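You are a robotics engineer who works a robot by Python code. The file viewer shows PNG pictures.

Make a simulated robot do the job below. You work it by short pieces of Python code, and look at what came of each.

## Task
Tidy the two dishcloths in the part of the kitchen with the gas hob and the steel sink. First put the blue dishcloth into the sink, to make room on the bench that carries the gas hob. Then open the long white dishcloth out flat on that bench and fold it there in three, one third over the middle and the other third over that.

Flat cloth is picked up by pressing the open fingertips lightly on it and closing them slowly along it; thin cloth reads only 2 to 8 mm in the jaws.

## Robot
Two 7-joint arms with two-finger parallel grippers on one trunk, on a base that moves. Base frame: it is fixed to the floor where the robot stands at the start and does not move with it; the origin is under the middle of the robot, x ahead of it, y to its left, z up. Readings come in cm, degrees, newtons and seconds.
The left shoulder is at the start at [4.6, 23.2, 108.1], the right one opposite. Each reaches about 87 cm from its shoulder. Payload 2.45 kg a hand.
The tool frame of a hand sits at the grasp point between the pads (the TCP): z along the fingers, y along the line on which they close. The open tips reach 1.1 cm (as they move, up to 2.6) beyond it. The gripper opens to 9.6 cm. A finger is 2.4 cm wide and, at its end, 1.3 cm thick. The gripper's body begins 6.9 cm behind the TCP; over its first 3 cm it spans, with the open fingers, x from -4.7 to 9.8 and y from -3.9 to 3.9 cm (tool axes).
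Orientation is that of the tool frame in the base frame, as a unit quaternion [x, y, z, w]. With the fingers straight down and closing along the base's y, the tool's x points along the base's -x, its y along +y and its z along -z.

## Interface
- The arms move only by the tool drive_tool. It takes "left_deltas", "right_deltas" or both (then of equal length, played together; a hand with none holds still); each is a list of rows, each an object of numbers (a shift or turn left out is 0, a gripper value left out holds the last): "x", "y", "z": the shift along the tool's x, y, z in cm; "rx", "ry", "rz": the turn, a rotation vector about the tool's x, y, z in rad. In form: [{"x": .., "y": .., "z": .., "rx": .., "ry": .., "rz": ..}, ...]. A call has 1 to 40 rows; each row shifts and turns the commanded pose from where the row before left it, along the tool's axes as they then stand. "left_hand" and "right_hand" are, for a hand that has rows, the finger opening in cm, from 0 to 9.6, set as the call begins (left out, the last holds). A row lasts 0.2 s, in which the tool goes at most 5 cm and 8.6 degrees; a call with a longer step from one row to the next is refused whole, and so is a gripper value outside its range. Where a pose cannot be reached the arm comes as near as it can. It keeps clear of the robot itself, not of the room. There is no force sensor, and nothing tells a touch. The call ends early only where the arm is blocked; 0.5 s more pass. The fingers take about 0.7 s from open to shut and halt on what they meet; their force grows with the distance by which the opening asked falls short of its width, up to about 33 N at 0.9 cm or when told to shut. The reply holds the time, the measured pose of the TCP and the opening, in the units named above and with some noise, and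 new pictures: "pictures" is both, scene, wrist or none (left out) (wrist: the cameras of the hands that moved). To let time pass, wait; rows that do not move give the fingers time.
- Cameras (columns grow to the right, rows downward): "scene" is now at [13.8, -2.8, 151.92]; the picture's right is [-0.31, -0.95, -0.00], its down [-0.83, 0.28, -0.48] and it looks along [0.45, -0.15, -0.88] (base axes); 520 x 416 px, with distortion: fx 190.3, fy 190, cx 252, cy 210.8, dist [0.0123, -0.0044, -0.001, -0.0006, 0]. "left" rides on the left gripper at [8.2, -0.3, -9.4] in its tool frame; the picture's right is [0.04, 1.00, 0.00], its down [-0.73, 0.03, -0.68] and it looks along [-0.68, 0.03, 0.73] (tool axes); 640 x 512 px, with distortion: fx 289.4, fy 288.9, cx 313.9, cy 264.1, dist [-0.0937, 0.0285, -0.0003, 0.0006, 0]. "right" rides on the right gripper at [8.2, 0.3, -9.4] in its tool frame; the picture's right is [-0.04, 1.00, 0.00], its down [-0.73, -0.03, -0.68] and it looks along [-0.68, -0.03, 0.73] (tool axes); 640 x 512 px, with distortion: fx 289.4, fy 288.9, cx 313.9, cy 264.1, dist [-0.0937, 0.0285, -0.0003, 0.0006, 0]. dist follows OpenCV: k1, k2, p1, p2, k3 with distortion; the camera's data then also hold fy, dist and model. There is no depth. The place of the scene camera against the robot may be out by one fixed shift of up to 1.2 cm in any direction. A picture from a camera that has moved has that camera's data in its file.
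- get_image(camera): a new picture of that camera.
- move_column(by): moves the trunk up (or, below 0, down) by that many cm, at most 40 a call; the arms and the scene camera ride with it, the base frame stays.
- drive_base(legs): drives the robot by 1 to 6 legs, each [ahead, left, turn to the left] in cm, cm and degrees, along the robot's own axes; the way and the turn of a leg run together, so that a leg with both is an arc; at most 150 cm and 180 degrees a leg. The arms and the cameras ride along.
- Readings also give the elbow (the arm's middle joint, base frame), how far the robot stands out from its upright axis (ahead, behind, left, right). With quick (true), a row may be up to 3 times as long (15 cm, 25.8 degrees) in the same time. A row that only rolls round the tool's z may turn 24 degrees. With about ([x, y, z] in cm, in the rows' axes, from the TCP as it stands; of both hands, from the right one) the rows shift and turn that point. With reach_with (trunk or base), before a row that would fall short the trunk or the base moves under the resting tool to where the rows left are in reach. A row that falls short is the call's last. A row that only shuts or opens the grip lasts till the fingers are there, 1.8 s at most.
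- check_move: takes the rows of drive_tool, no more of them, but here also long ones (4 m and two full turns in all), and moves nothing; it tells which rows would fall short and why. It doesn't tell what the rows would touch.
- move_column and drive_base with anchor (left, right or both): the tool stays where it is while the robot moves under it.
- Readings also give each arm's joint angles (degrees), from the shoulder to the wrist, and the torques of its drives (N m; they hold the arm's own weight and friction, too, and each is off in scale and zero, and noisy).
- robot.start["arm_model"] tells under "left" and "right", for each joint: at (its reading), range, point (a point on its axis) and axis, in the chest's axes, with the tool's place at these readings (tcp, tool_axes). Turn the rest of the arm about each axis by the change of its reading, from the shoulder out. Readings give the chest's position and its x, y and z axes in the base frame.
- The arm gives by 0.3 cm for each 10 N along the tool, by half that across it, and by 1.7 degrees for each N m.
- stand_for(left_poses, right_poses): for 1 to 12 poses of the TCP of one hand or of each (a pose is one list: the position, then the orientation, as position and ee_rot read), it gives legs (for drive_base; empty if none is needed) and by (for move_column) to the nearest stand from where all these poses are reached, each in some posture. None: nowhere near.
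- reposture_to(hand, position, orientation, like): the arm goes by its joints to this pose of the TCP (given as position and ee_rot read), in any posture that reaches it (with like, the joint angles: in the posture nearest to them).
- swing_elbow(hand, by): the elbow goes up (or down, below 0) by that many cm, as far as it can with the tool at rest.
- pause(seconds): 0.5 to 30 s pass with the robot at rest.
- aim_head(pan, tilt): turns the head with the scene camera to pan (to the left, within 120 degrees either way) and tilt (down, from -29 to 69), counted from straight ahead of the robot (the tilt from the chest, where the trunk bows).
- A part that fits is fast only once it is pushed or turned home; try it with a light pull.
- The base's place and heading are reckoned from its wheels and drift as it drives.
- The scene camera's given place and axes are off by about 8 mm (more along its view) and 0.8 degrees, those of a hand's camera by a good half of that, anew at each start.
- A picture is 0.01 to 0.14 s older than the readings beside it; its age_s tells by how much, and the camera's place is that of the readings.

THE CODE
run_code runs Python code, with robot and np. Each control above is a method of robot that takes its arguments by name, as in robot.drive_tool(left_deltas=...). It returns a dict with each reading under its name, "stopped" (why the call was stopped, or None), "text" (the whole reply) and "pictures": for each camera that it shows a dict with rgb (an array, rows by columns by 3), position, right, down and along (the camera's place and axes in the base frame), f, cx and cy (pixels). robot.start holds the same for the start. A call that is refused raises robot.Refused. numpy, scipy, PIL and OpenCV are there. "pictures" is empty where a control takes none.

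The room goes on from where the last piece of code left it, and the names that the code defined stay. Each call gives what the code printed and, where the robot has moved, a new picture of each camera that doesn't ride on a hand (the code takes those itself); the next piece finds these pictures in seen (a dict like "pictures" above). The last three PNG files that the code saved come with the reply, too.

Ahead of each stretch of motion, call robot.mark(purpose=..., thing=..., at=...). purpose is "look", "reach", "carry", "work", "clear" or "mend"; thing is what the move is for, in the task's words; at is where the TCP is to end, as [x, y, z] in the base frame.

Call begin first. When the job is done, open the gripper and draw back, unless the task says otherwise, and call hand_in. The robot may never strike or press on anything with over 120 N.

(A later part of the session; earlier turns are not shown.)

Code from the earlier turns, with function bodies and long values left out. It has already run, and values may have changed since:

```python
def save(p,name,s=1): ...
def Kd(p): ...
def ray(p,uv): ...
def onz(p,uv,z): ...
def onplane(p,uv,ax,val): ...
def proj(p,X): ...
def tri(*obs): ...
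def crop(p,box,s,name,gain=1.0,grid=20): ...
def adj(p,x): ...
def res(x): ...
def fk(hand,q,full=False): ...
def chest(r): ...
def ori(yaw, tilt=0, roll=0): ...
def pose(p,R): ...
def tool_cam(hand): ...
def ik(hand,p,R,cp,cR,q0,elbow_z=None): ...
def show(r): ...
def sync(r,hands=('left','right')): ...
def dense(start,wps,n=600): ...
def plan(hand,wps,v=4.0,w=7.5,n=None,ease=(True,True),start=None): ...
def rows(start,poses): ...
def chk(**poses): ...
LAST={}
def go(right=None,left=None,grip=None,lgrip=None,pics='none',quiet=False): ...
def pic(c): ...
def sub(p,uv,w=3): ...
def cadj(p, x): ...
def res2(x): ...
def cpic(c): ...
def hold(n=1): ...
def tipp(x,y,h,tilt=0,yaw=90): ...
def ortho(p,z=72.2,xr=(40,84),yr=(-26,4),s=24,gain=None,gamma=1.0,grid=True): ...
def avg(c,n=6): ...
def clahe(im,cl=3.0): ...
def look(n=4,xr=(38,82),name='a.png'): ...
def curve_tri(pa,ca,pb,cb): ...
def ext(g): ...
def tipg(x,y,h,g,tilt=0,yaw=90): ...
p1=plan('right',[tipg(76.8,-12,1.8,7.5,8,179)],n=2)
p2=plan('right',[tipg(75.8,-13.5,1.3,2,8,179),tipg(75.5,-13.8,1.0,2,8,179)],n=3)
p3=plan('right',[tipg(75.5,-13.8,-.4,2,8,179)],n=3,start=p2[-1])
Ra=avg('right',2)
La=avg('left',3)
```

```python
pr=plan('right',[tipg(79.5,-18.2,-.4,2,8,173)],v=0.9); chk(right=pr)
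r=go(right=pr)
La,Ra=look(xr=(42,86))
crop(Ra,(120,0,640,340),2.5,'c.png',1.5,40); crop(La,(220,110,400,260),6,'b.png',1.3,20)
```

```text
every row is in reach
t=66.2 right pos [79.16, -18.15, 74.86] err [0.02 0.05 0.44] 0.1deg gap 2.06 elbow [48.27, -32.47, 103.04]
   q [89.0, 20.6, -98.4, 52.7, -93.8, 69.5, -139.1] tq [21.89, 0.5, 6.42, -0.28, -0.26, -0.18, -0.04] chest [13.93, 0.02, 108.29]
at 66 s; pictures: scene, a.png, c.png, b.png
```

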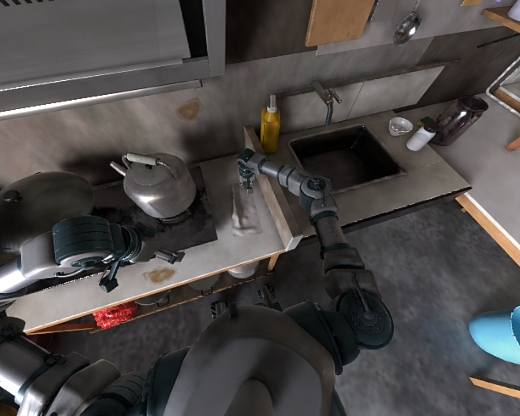

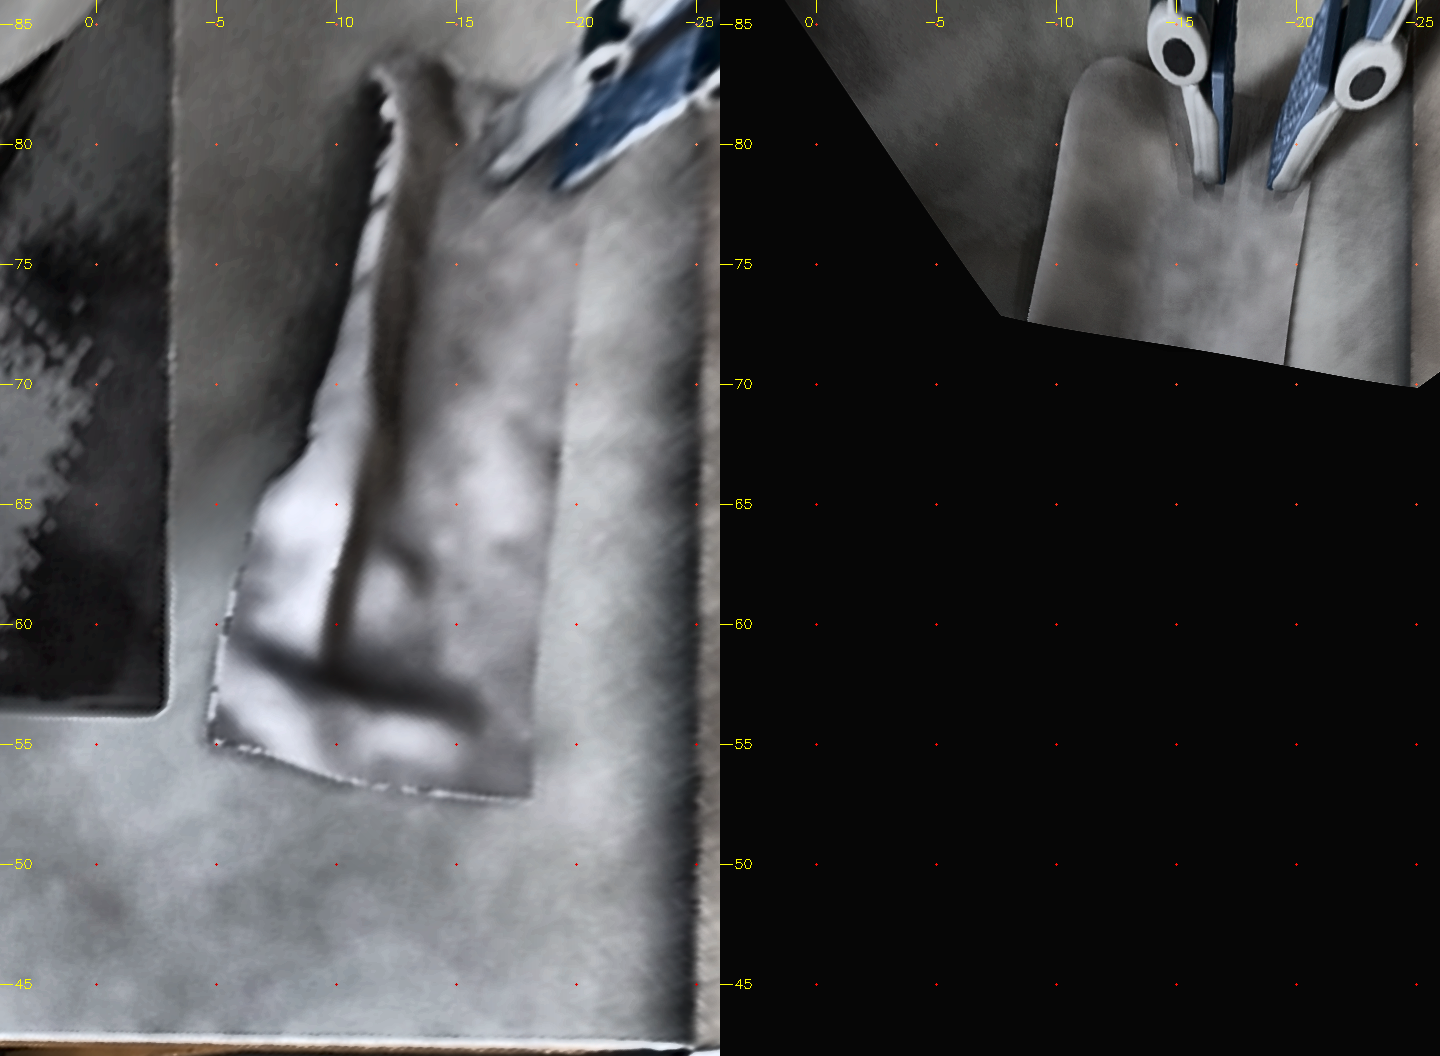

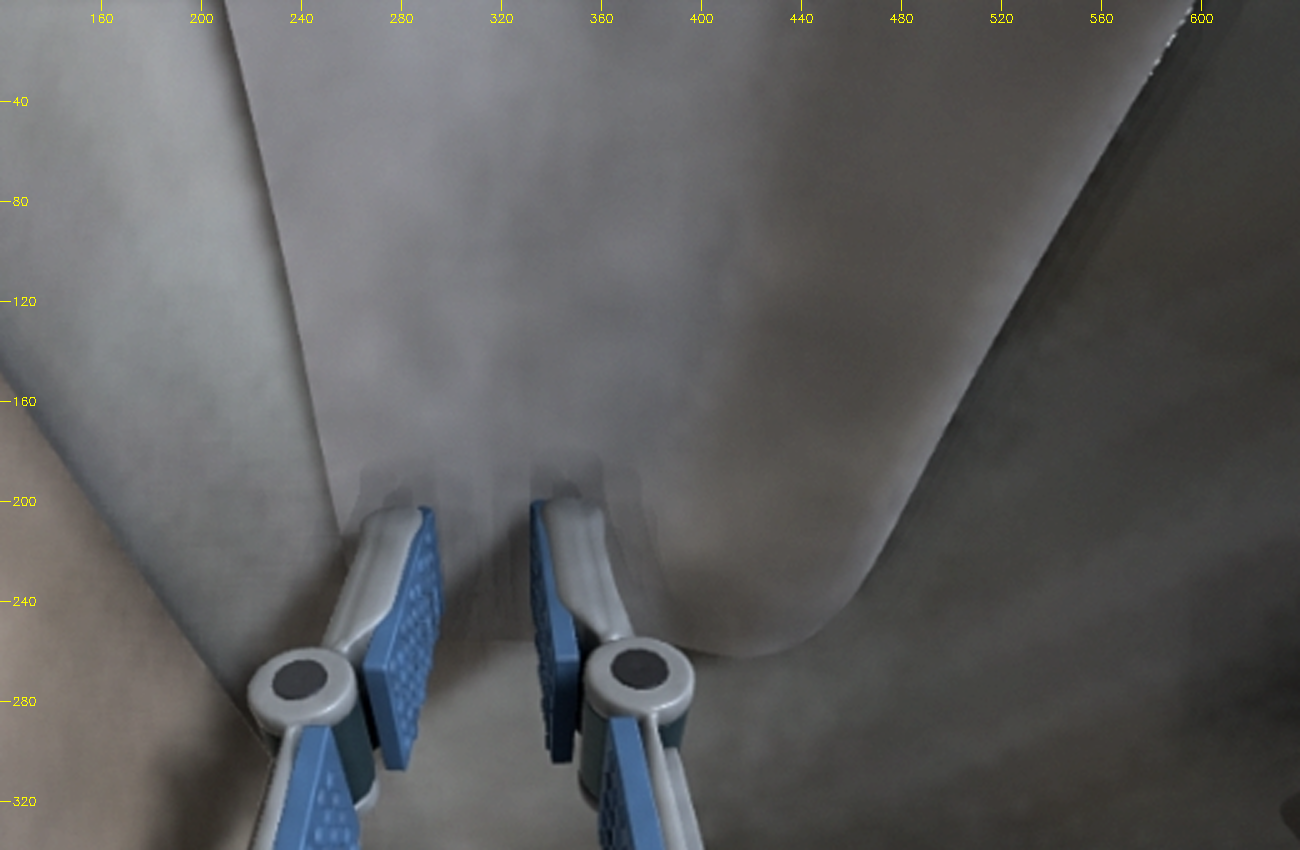

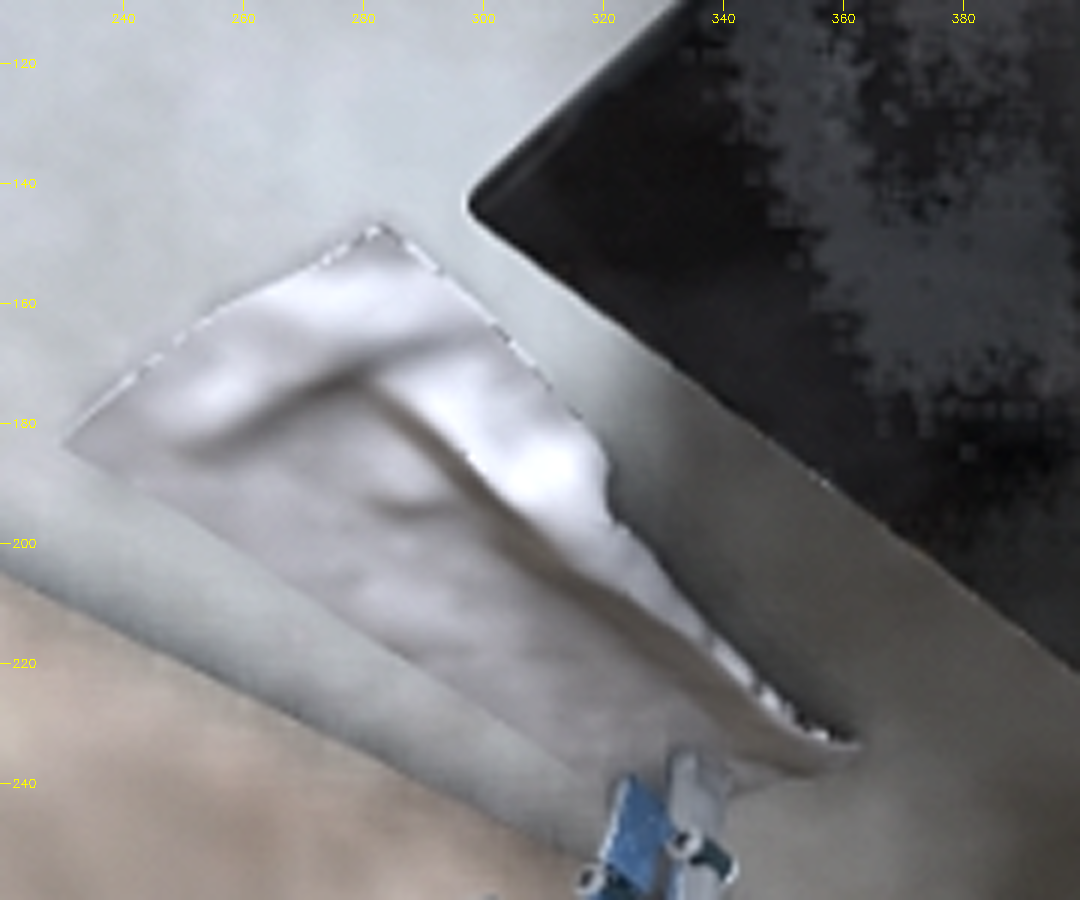

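```python
La=avg('left',10); Ra=avg('right',6); Sa=avg('scene',10)
def zoom(p,box,s,name,cl=3):
    q=dict(p); x0,y0,x1,y1=box
    a=p['rgb'].astype(float); sub_=a[y0:y1,x0:x1]; lo,hi=np.percentile(sub_,0.5),np.percentile(sub_,97)
    q['rgb']=(np.clip((a-lo)/(hi-lo),0,1)**0.8*255).astype(np.uint8); crop(q,box,s,name,1.0,10)
zoom(La,(305,175,375,250),14,'a.png'); zoom(Ra,(360,120,560,300),6,'b.png'); zoom(Sa,(222,175,268,245),14,'c.png')
```

```text
at 66 s; pictures: a.png, b.png, c.png
```

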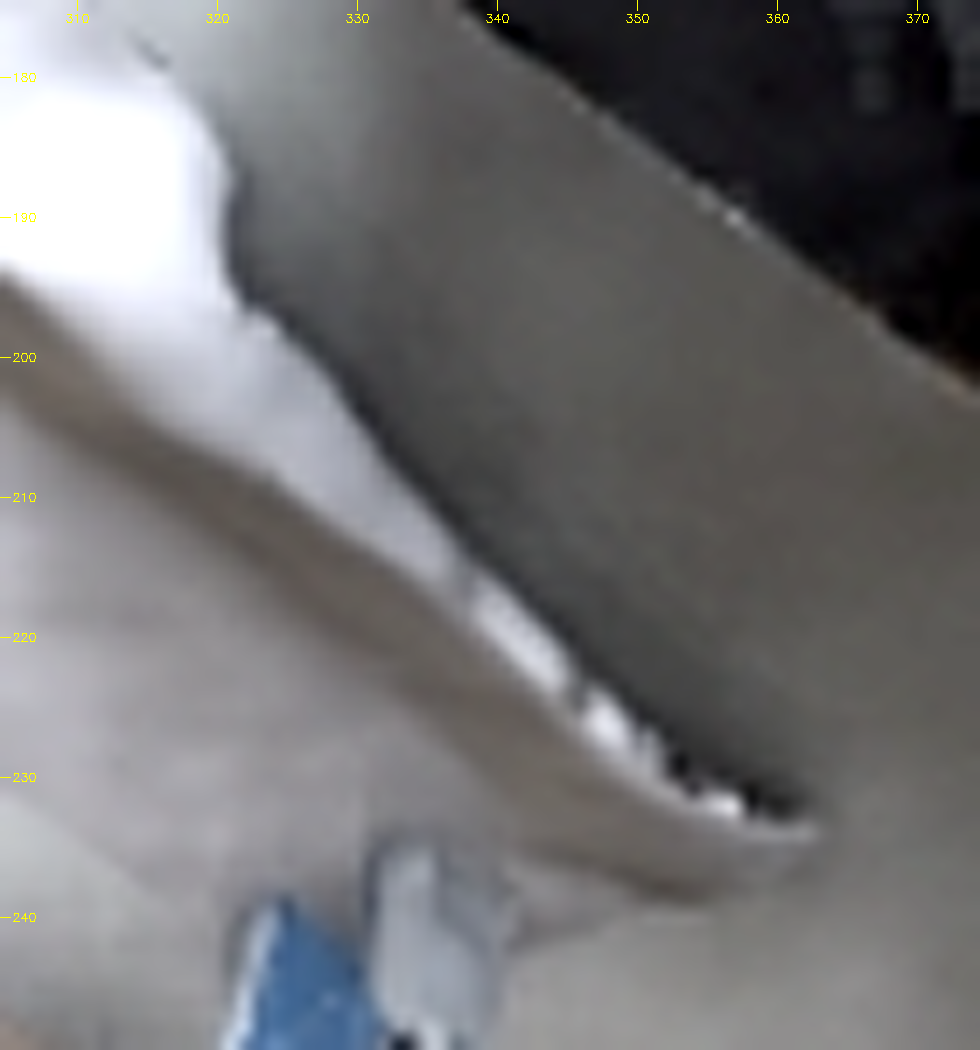

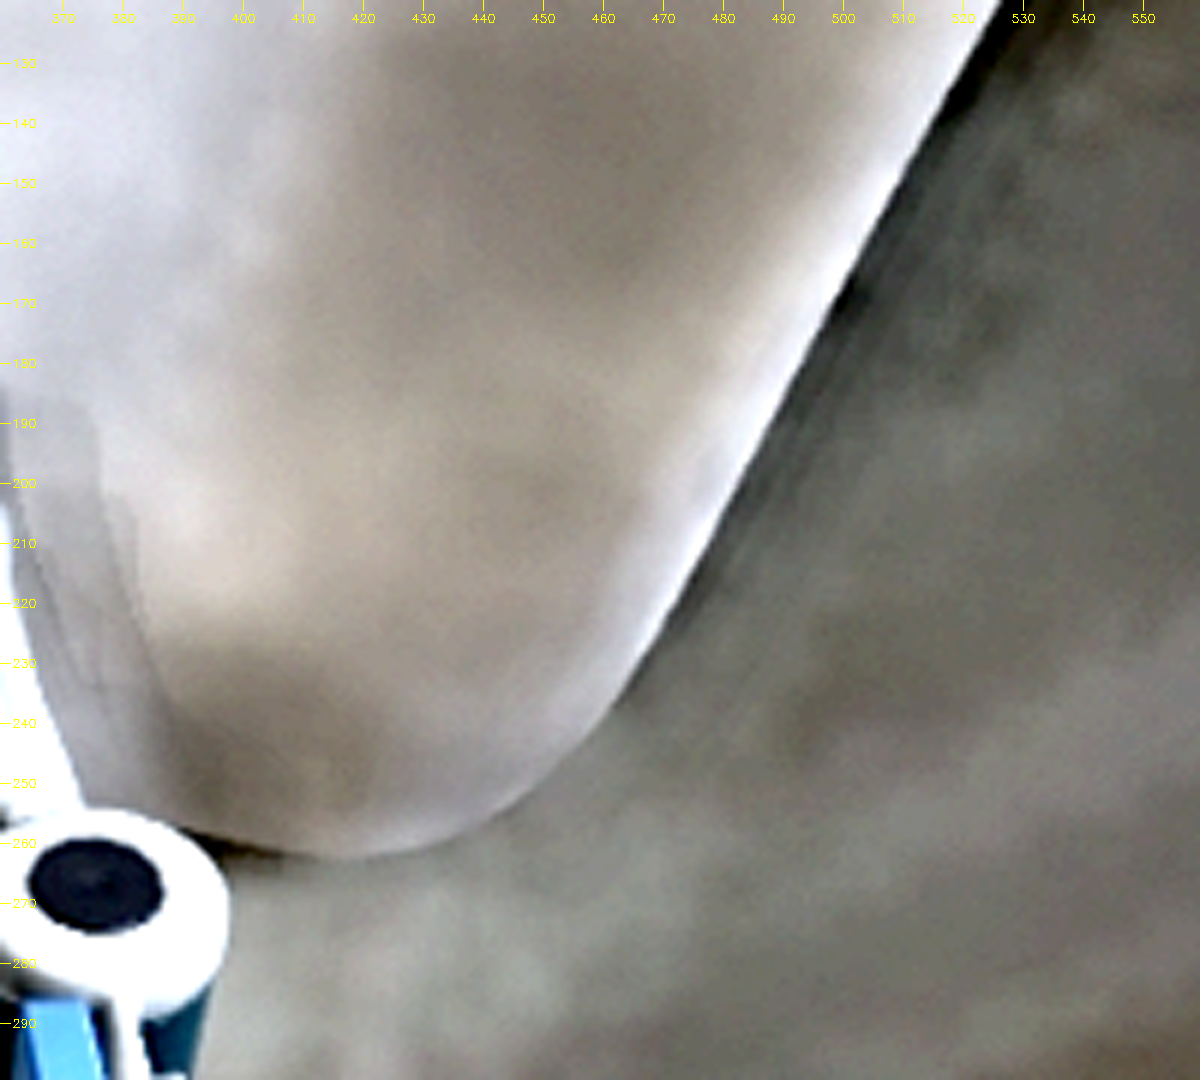

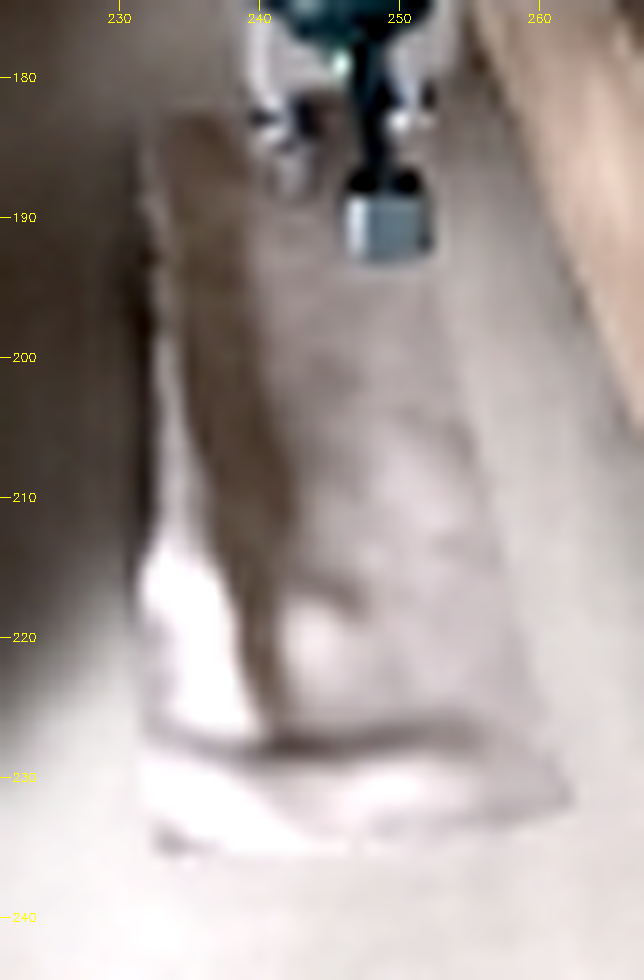

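```python
A=onz(Ra,(300,256),72.2); B=onz(Ra,(330,256),72.2); print(A,B, onz(La,(341.5,242),72.2), onz(La,(346,240.5),72.2))
d=(B-A)/np.linalg.norm(B-A); n=np.array([d[1],-d[0],0])
def onp(p,uv,A,n):
    o,v=ray(p,uv); return o+v*((A-o)@n)/(v@n)
for uv in [(392,258),(405,261),(418,262),(430,261),(440,256),(450,249),(460,238),(468,226)]:
    print('R',uv,onp(Ra,uv,A,n).round(1))
for uv in [(346,240.5),(352,239),(357,238),(361,236),(363,233.5),(362,231.5)]:
    print('L',uv,onp(La,uv,A,n).round(1))
curve_tri(La,[(350,239.5),(357,238),(361,236),(363,233.5)],Ra,[(380,256),(392,258),(405,261),(418,262),(430,261),(440,256),(450,249),(460,238),(468,226),(490,185)])
for uvl,uvr in [((346,226),(500,168))]:
    print([onz(La,uvl,z).round(1) for z in (72.2,73,74)],[onz(Ra,uvr,z).round(1) for z in (72.2,73,74)])
print([onz(Sa,(231.5,195),z).round(1) for z in (72.2,74)],onz(Sa,(253,195),72.2).round(1),onz(Sa,(231.7,216),72.2).round(1),onz(Sa,(258,216),72.2).round(1))
```

```text
[ 81.82288078 -19.17746207  72.2       ] [ 82.13024631 -17.56530268  72.2       ] [ 82.05137635 -17.29127128  72.2       ] [ 82.34660264 -16.10363642  72.2       ]
R (392, 258) [ 82.8 -14.2  72.3]
R (405, 261) [ 82.9 -13.5  72.6]
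R (418, 262) [ 83.  -12.8  72.6]
R (430, 261) [ 83.2 -12.1  72.6]
R (440, 256) [ 83.3 -11.5  72.2]
R (450, 249) [ 83.4 -10.7  71.7]
R (460, 238) [83.6 -9.8 70.8]
R (468, 226) [83.8 -8.9 69.7]
L (346, 240.5) [ 82.4 -16.2  72.2]
L (352, 239) [ 82.7 -14.5  72.4]
L (357, 238) [ 83.  -13.2  72.6]
L (361, 236) [ 83.2 -12.2  72.5]
L (363, 233.5) [ 83.3 -11.6  72. ]
L (362, 231.5) [ 83.2 -11.8  71.3]
(350, 239.5) [[82.21, -14.73, 72.64], [79.65, -12.57, 74.88]]
(357, 238) [[82.93, -13.21, 72.61], [81.99, -12.46, 73.43]]
(361, 236) [[84.42, -13.16, 71.36], [82.94, -12.02, 72.64]]
(363, 233.5) [[86.26, -13.9, 69.37], [82.84, -11.32, 72.35]]
[array([ 78.1, -12.2,  72.2]), array([ 77.3, -11.5,  73. ]), array([ 76.2, -10.6,  74. ])] [array([77.8, -9.8, 72.2]), array([ 77.2, -10.3,  73. ]), array([ 76.5, -11. ,  74. ])]
[array([76.4, -9.8, 72.2]), array([75.2, -9.6, 74. ])] [ 73.  -20.1  72.2] [64.8 -6.7 72.2] [ 61.  -18.6  72.2]
at 66 s; pictures: none, as the robot has not moved
```

```python
r=LAST['r']; q=np.array(r['right_joint angles'],float)
for x in (77,78,79,80,81,82):
    p,Q=tipg(x,-14.8,-.4,4,0,82); q2,e,pts=ik('right',p,Q,*chest(r),q+[0,0,0,0,0,0,80]); print(x,q2.round(0),round(e,2),pts[3].round(0),pts[5].round(0))
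pr=plan('right',[tipg(79,-17.5,3.2,2,7,168),tipg(78.8,-15.5,5,4,3,125),tipg(79,-14.8,4,4,0,82)],v=3,w=8); print(len(pr))
pr2=plan('right',[tipg(79,-14.8,-.4,4,0,82)],start=pr[-1])
chk(right=pr+pr2)
```

```text
77 [ 88.  14. -97.  44. -89.  77. -51.] 0.0 [ 49. -28. 102.] [ 77. -15.  95.]
78 [ 87.  11. -97.  38. -89.  77. -54.] 0.0 [ 49. -26. 102.] [ 78. -15.  95.]
79 [ 87.   7. -96.  30. -89.  78. -59.] 0.0 [ 49. -24. 102.] [ 79. -15.  95.]
80 [ 86.  -1. -94.  12. -88.  78. -69.] 0.05 [ 49. -19. 101.] [ 80. -15.  95.]
81 [ 86.  -2. -93.  11. -89.  78. -69.] 0.86 [ 49. -19. 101.] [ 80. -15.  95.]
82 [ 86.  -2. -93.  11. -89.  77. -69.] 1.66 [ 49. -19. 102.] [ 80. -15.  95.]
14
every row is in reach
at 66 s; pictures: scene
```

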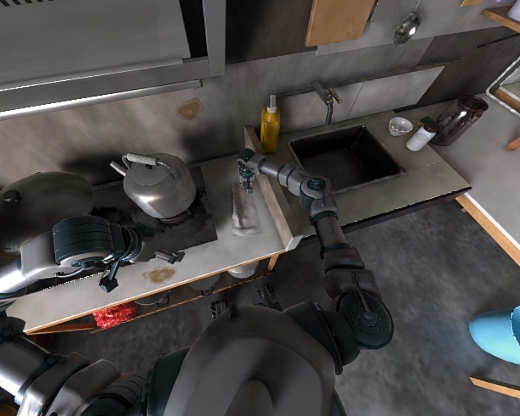

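```python
robot.mark(purpose='mend',thing='long white dishcloth',at=[78.8,-14.8,74.4])
pr=plan('right',[tipg(79.2,-17.7,3.2,2,7,169),tipg(78.6,-15.3,5,4,3,125),tipg(78.8,-14.8,3.5,4,0,82)],v=3,w=8)
r=go(right=pr[:3],quiet=True); r=go(right=pr[3:],grip=4.0)
La,Ra=look(xr=(44,88))
zoom(Ra,(40,40,460,330),3,'b.png')
```

```text
t=67.4 right pos [78.74, -17.26, 79.0] err [ 0.01 -0.18  0.2 ] 0.3deg gap 2.06 elbow [48.39, -32.58, 105.27]
t=70.5 right pos [78.64, -15.05, 78.5] err [-0.16 -0.25  0.21] 0.3deg gap 4.04 elbow [49.43, -27.96, 104.64]
   q [91.4, 12.9, -95.6, 42.3, -88.8, 80.8, -52.0] tq [25.31, -0.26, 6.42, -0.12, 0.05, -0.05, -0.09] chest [14.01, 0.12, 108.25]
at 71 s; pictures: scene, a.png, b.png
```

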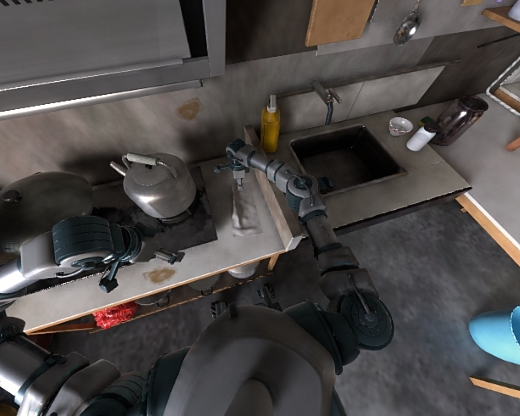

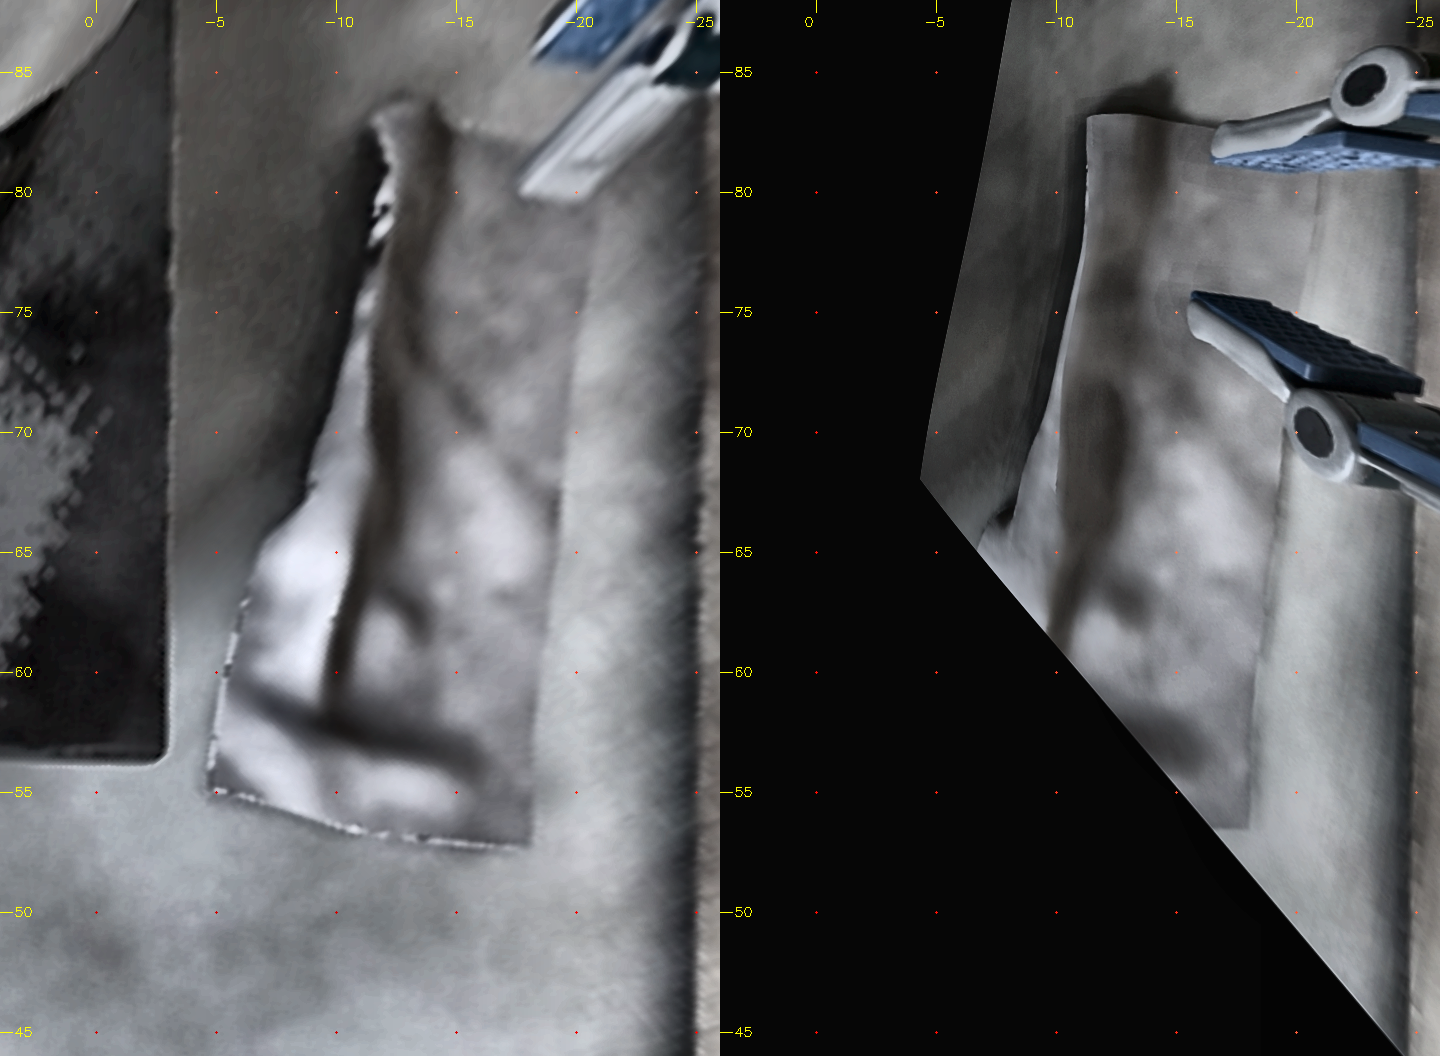

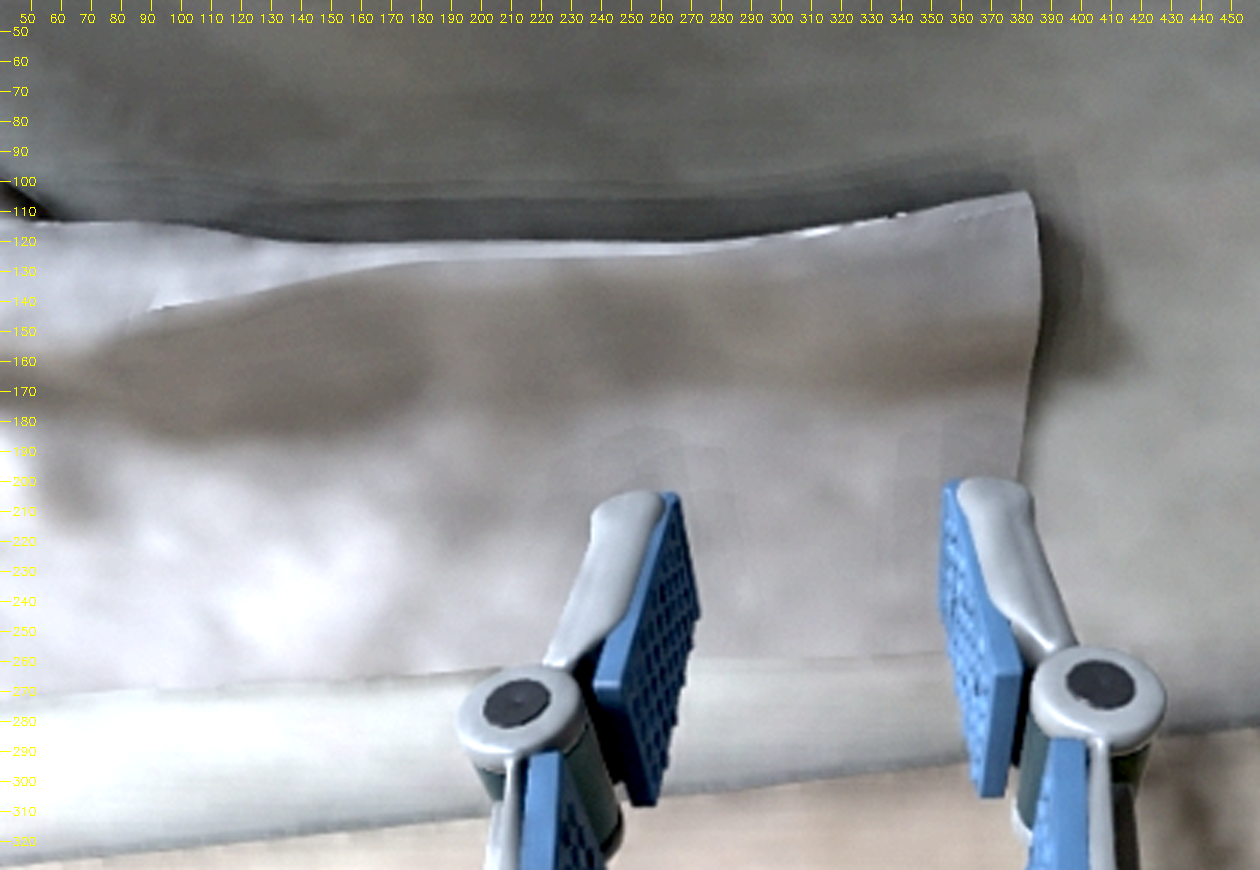

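```python
r=go(right=plan('right',[tipg(78.9,-15.15,-.55,4,0,82)],v=1.6))
for g in (3.0,2.0,1.0,0.0):
    r=go(right=hold(),grip=g,quiet=True)
La,Ra=look(xr=(44,88))
zoom(Ra,(40,20,460,330),3,'b.png'); zoom(La,(270,150,400,270),8,'c.png')
```

```text
t=71.9 right pos [78.98, -15.3, 74.7] err [ 0.08 -0.15  0.46] 0.4deg gap 4.04 elbow [49.48, -26.41, 102.39]
   q [87.7, 10.4, -96.0, 36.2, -89.4, 77.6, -55.4] tq [22.47, 0.27, 4.46, -0.07, -0.03, 0.05, -0.03] chest [13.94, 0.14, 108.27]
t=72.8 right pos [78.99, -15.24, 74.8] err [ 0.09 -0.09  0.56] 0.6deg gap 2.76 elbow [49.42, -26.88, 102.27]
t=73.3 right pos [78.94, -15.23, 74.81] err [ 0.04 -0.08  0.57] 0.4deg gap 2.0 elbow [49.39, -26.57, 102.4]
t=78.6 right pos [78.97, -15.27, 74.78] err [ 0.07 -0.12  0.54] 0.5deg gap 0.95 elbow [49.36, -26.57, 102.53]
t=83.8 right pos [78.99, -15.22, 74.75] err [ 0.09 -0.07  0.51] 0.5deg gap 0.22 elbow [49.13, -26.39, 102.55]
at 84 s; pictures: scene, a.png, b.png, c.png
```

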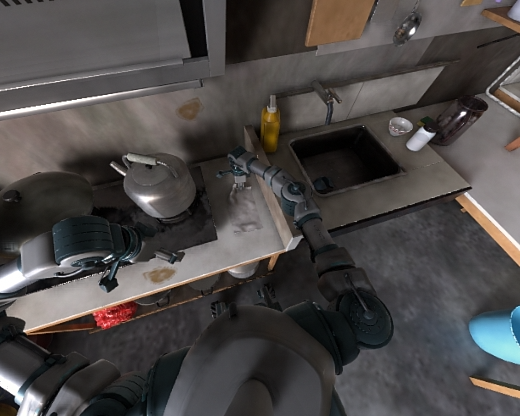

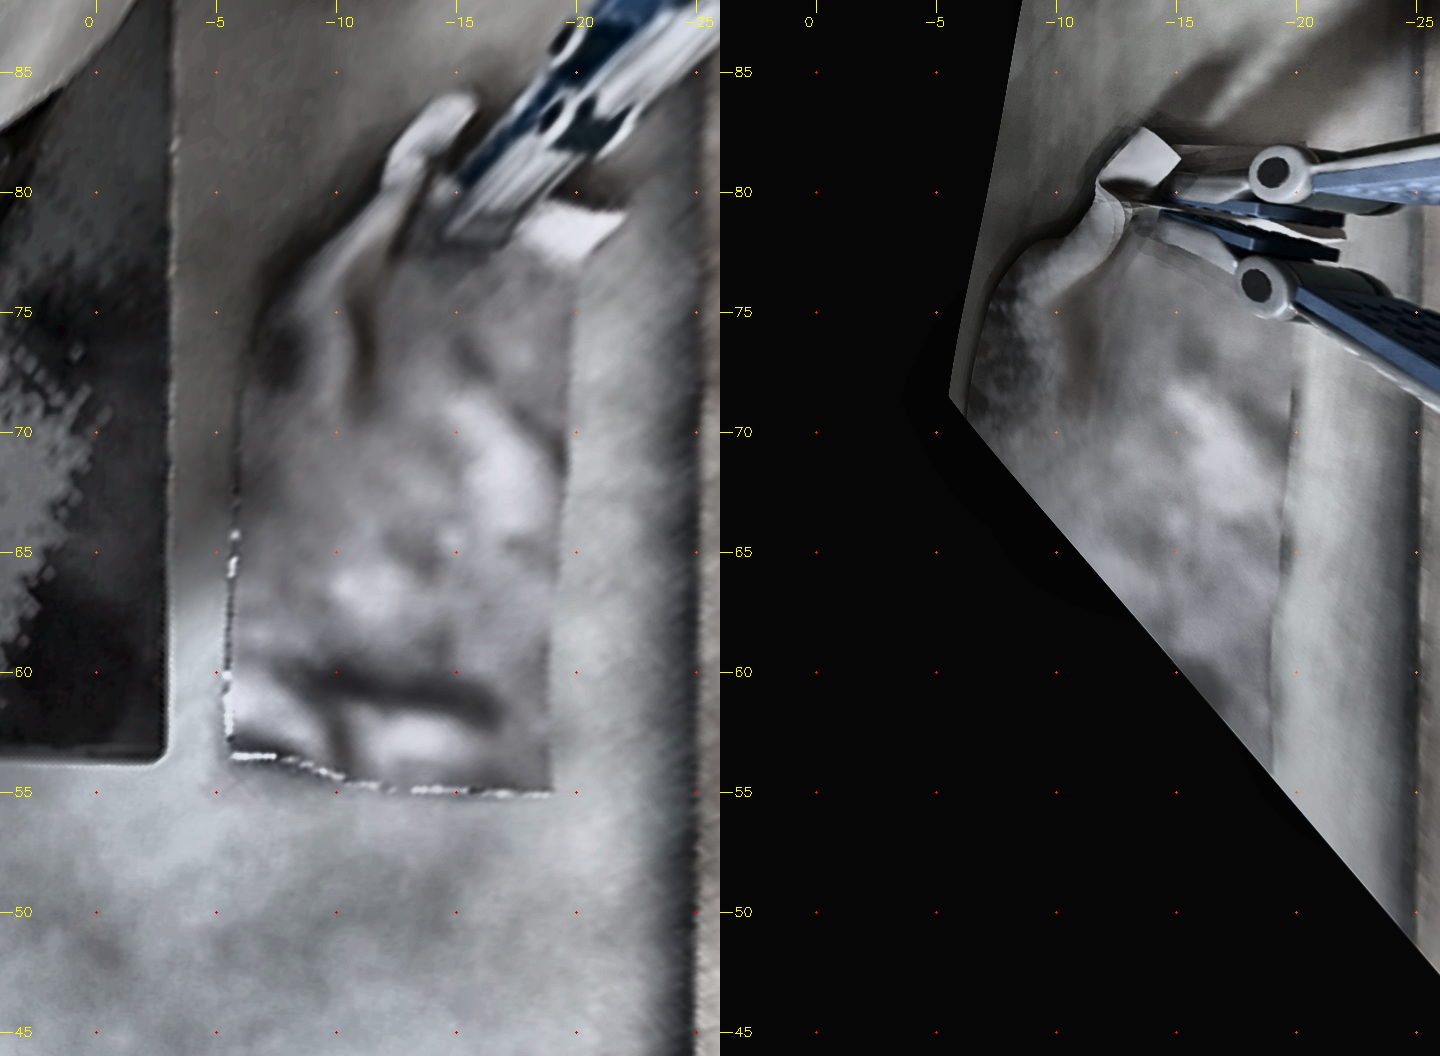

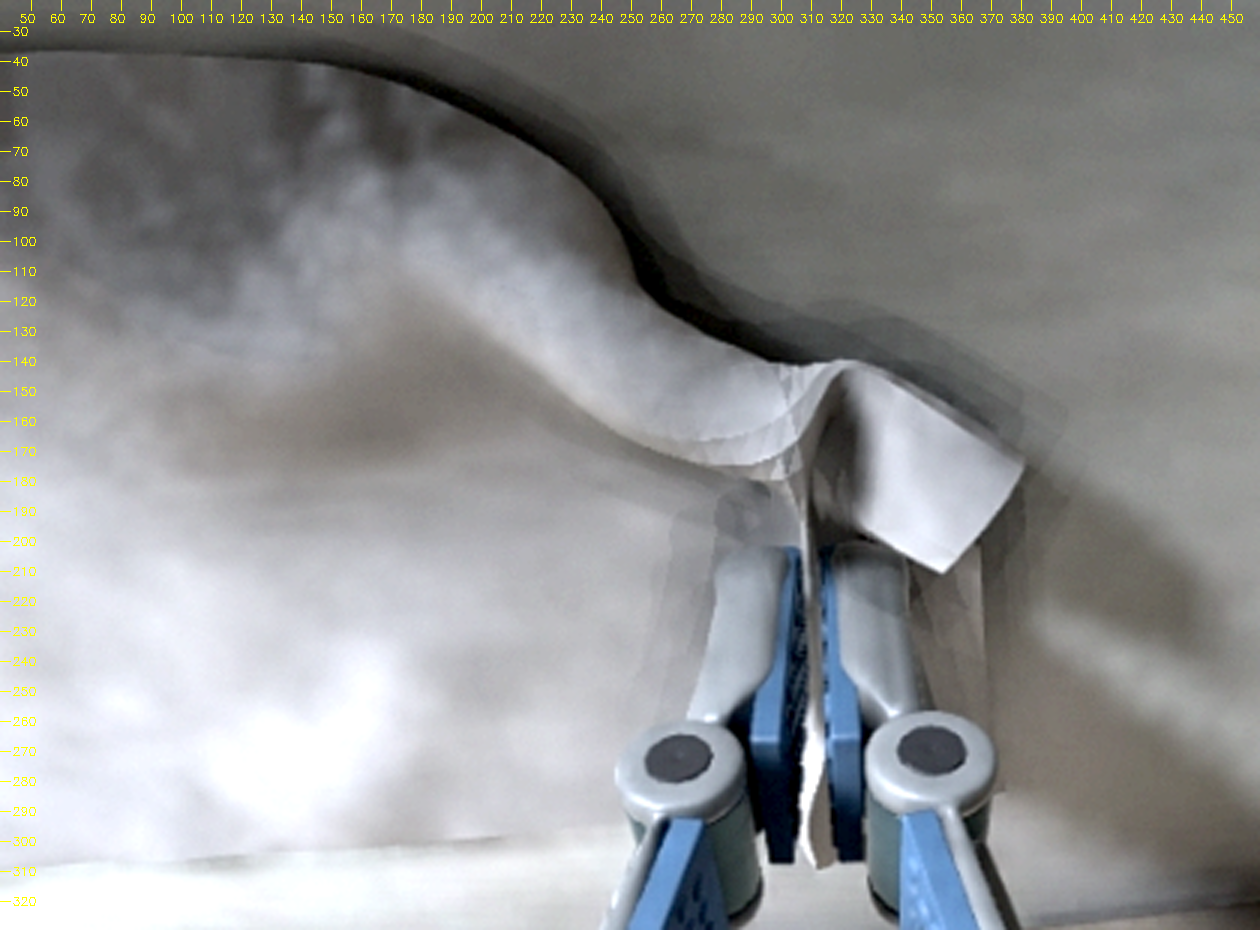

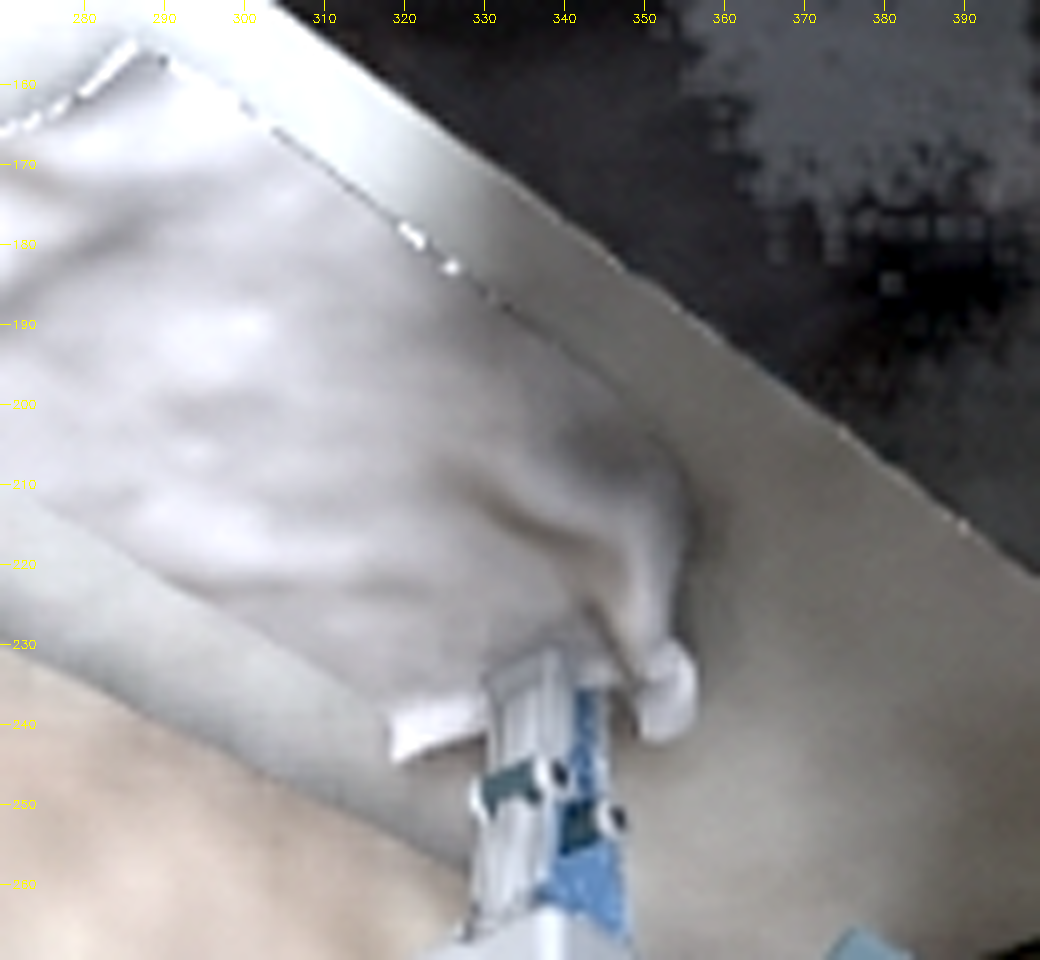

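```python
r=go(right=plan('right',[tipg(78.5,-15.15,2.5,0,0,83),tipg(76,-15,7.5,0,3,85)],v=1.8))
La,Ra=look(xr=(44,88))
zoom(Ra,(40,0,460,330),3,'b.png'); zoom(La,(270,150,400,290),7,'c.png')
```

```text
t=86.4 right pos [75.83, -15.07, 82.46] err [-0.04 -0.07  0.27] 0.2deg gap 0.22 elbow [48.32, -33.3, 107.45]
   q [96.6, 22.3, -97.6, 63.1, -89.0, 80.2, -44.0] tq [23.41, 0.58, 8.15, -0.28, -0.09, -0.17, -0.03] chest [14.01, 0.09, 108.11]
at 87 s; pictures: scene, a.png, b.png, c.png
```

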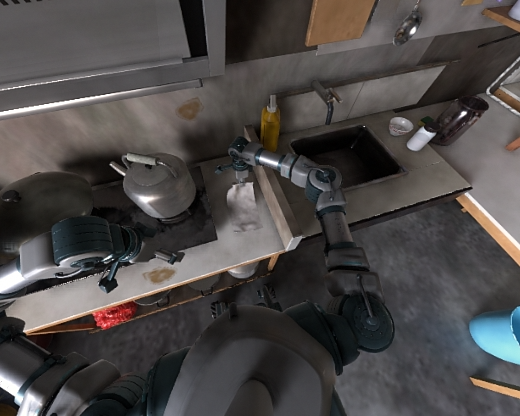

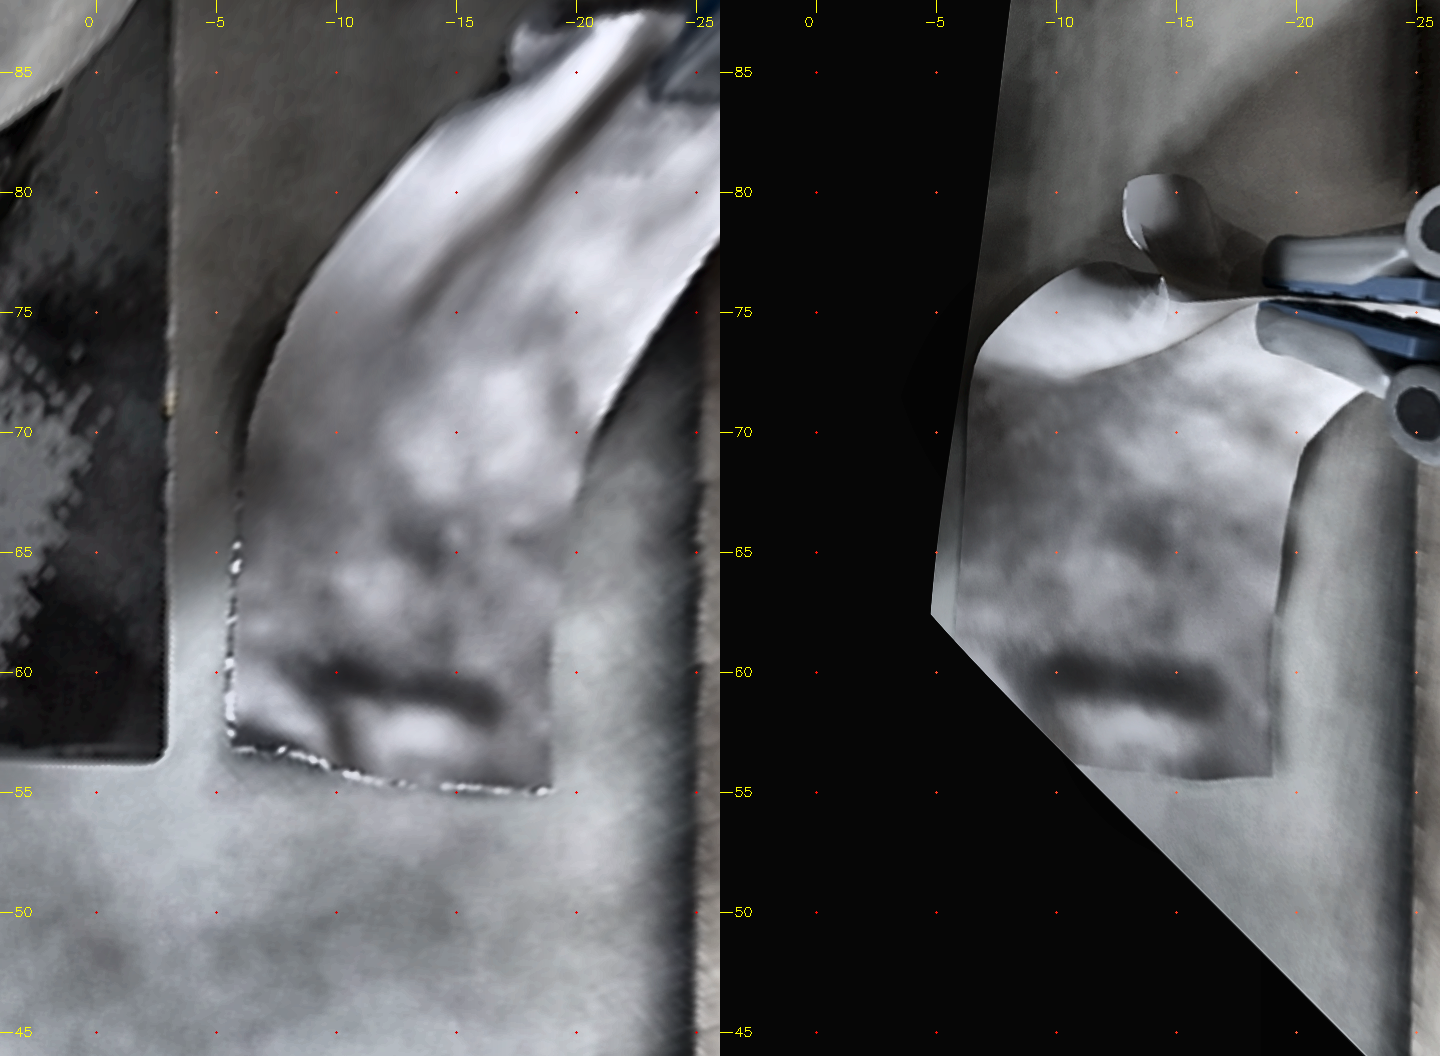

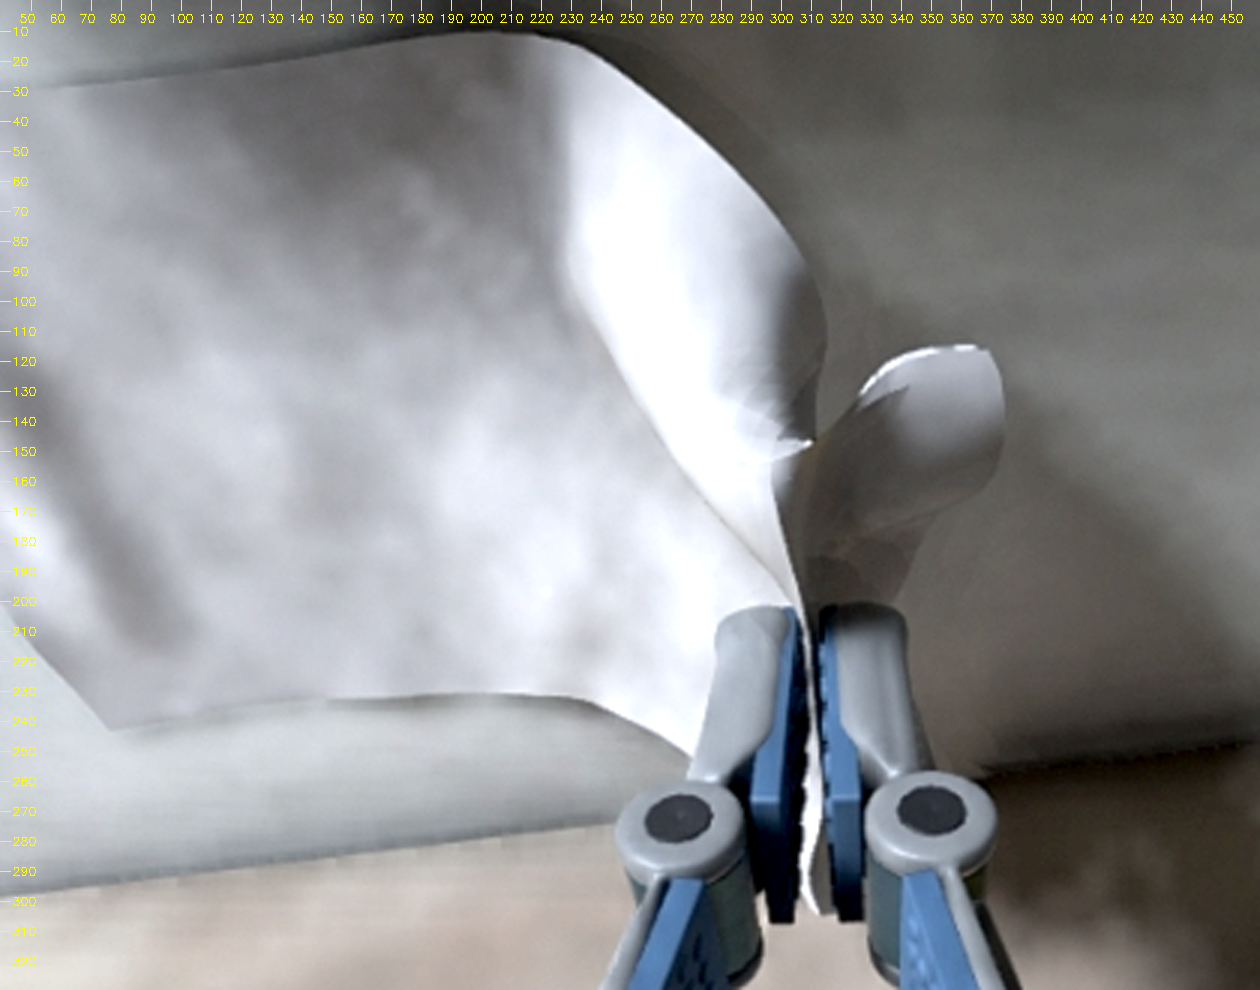

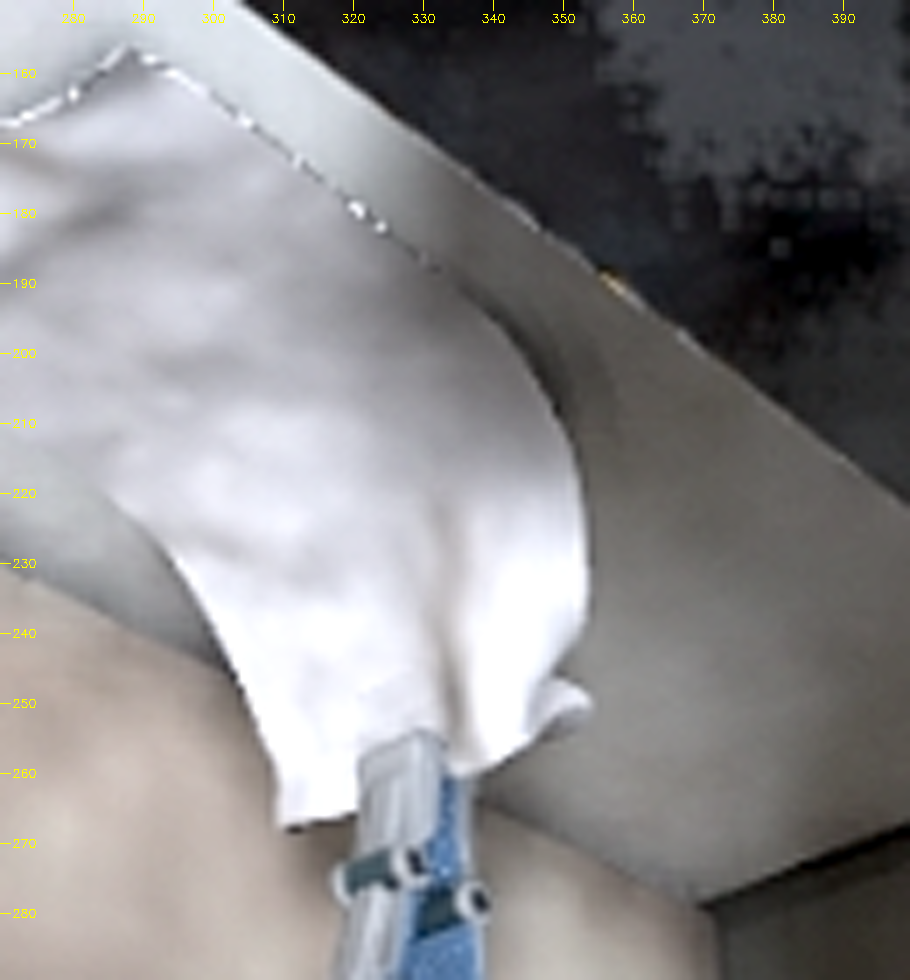

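```python
robot.mark(purpose='work',thing='long white dishcloth',at=[79,-15.6,74.4])
r=go(right=plan('right',[tipg(78.4,-15,3,0,0,85),tipg(79,-15.6,-.35,0,0,85)],v=1.6))
for g in (1.5,3.0,4.4):
    r=go(right=hold(),grip=g,quiet=True)
La,Ra=look(xr=(44,88))
zoom(Ra,(40,0,500,330),3,'b.png'); zoom(La,(270,150,400,290),7,'c.png')
```

```text
t=88.5 right pos [79.02, -15.64, 74.75] err [ 0.02 -0.04  0.4 ] 0.4deg gap 0.22 elbow [49.65, -26.22, 102.71]
   q [88.4, 10.7, -97.4, 36.2, -87.8, 77.1, -59.0] tq [21.85, 0.24, 4.73, 0.06, 0.0, -0.1, -0.04] chest [13.91, 0.11, 108.17]
t=89.1 right pos [79.1, -15.47, 74.73] err [0.1  0.13 0.38] 0.5deg gap 1.53 elbow [49.62, -25.8, 102.75]
t=89.7 right pos [79.07, -15.64, 74.87] err [ 0.07 -0.04  0.52] 0.5deg gap 3.02 elbow [49.56, -26.54, 102.48]
t=90.3 right pos [79.07, -15.65, 74.69] err [ 0.07 -0.05  0.34] 0.1deg gap 4.46 elbow [49.28, -26.19, 102.45]
at 90 s; pictures: scene, a.png, b.png, c.png
```

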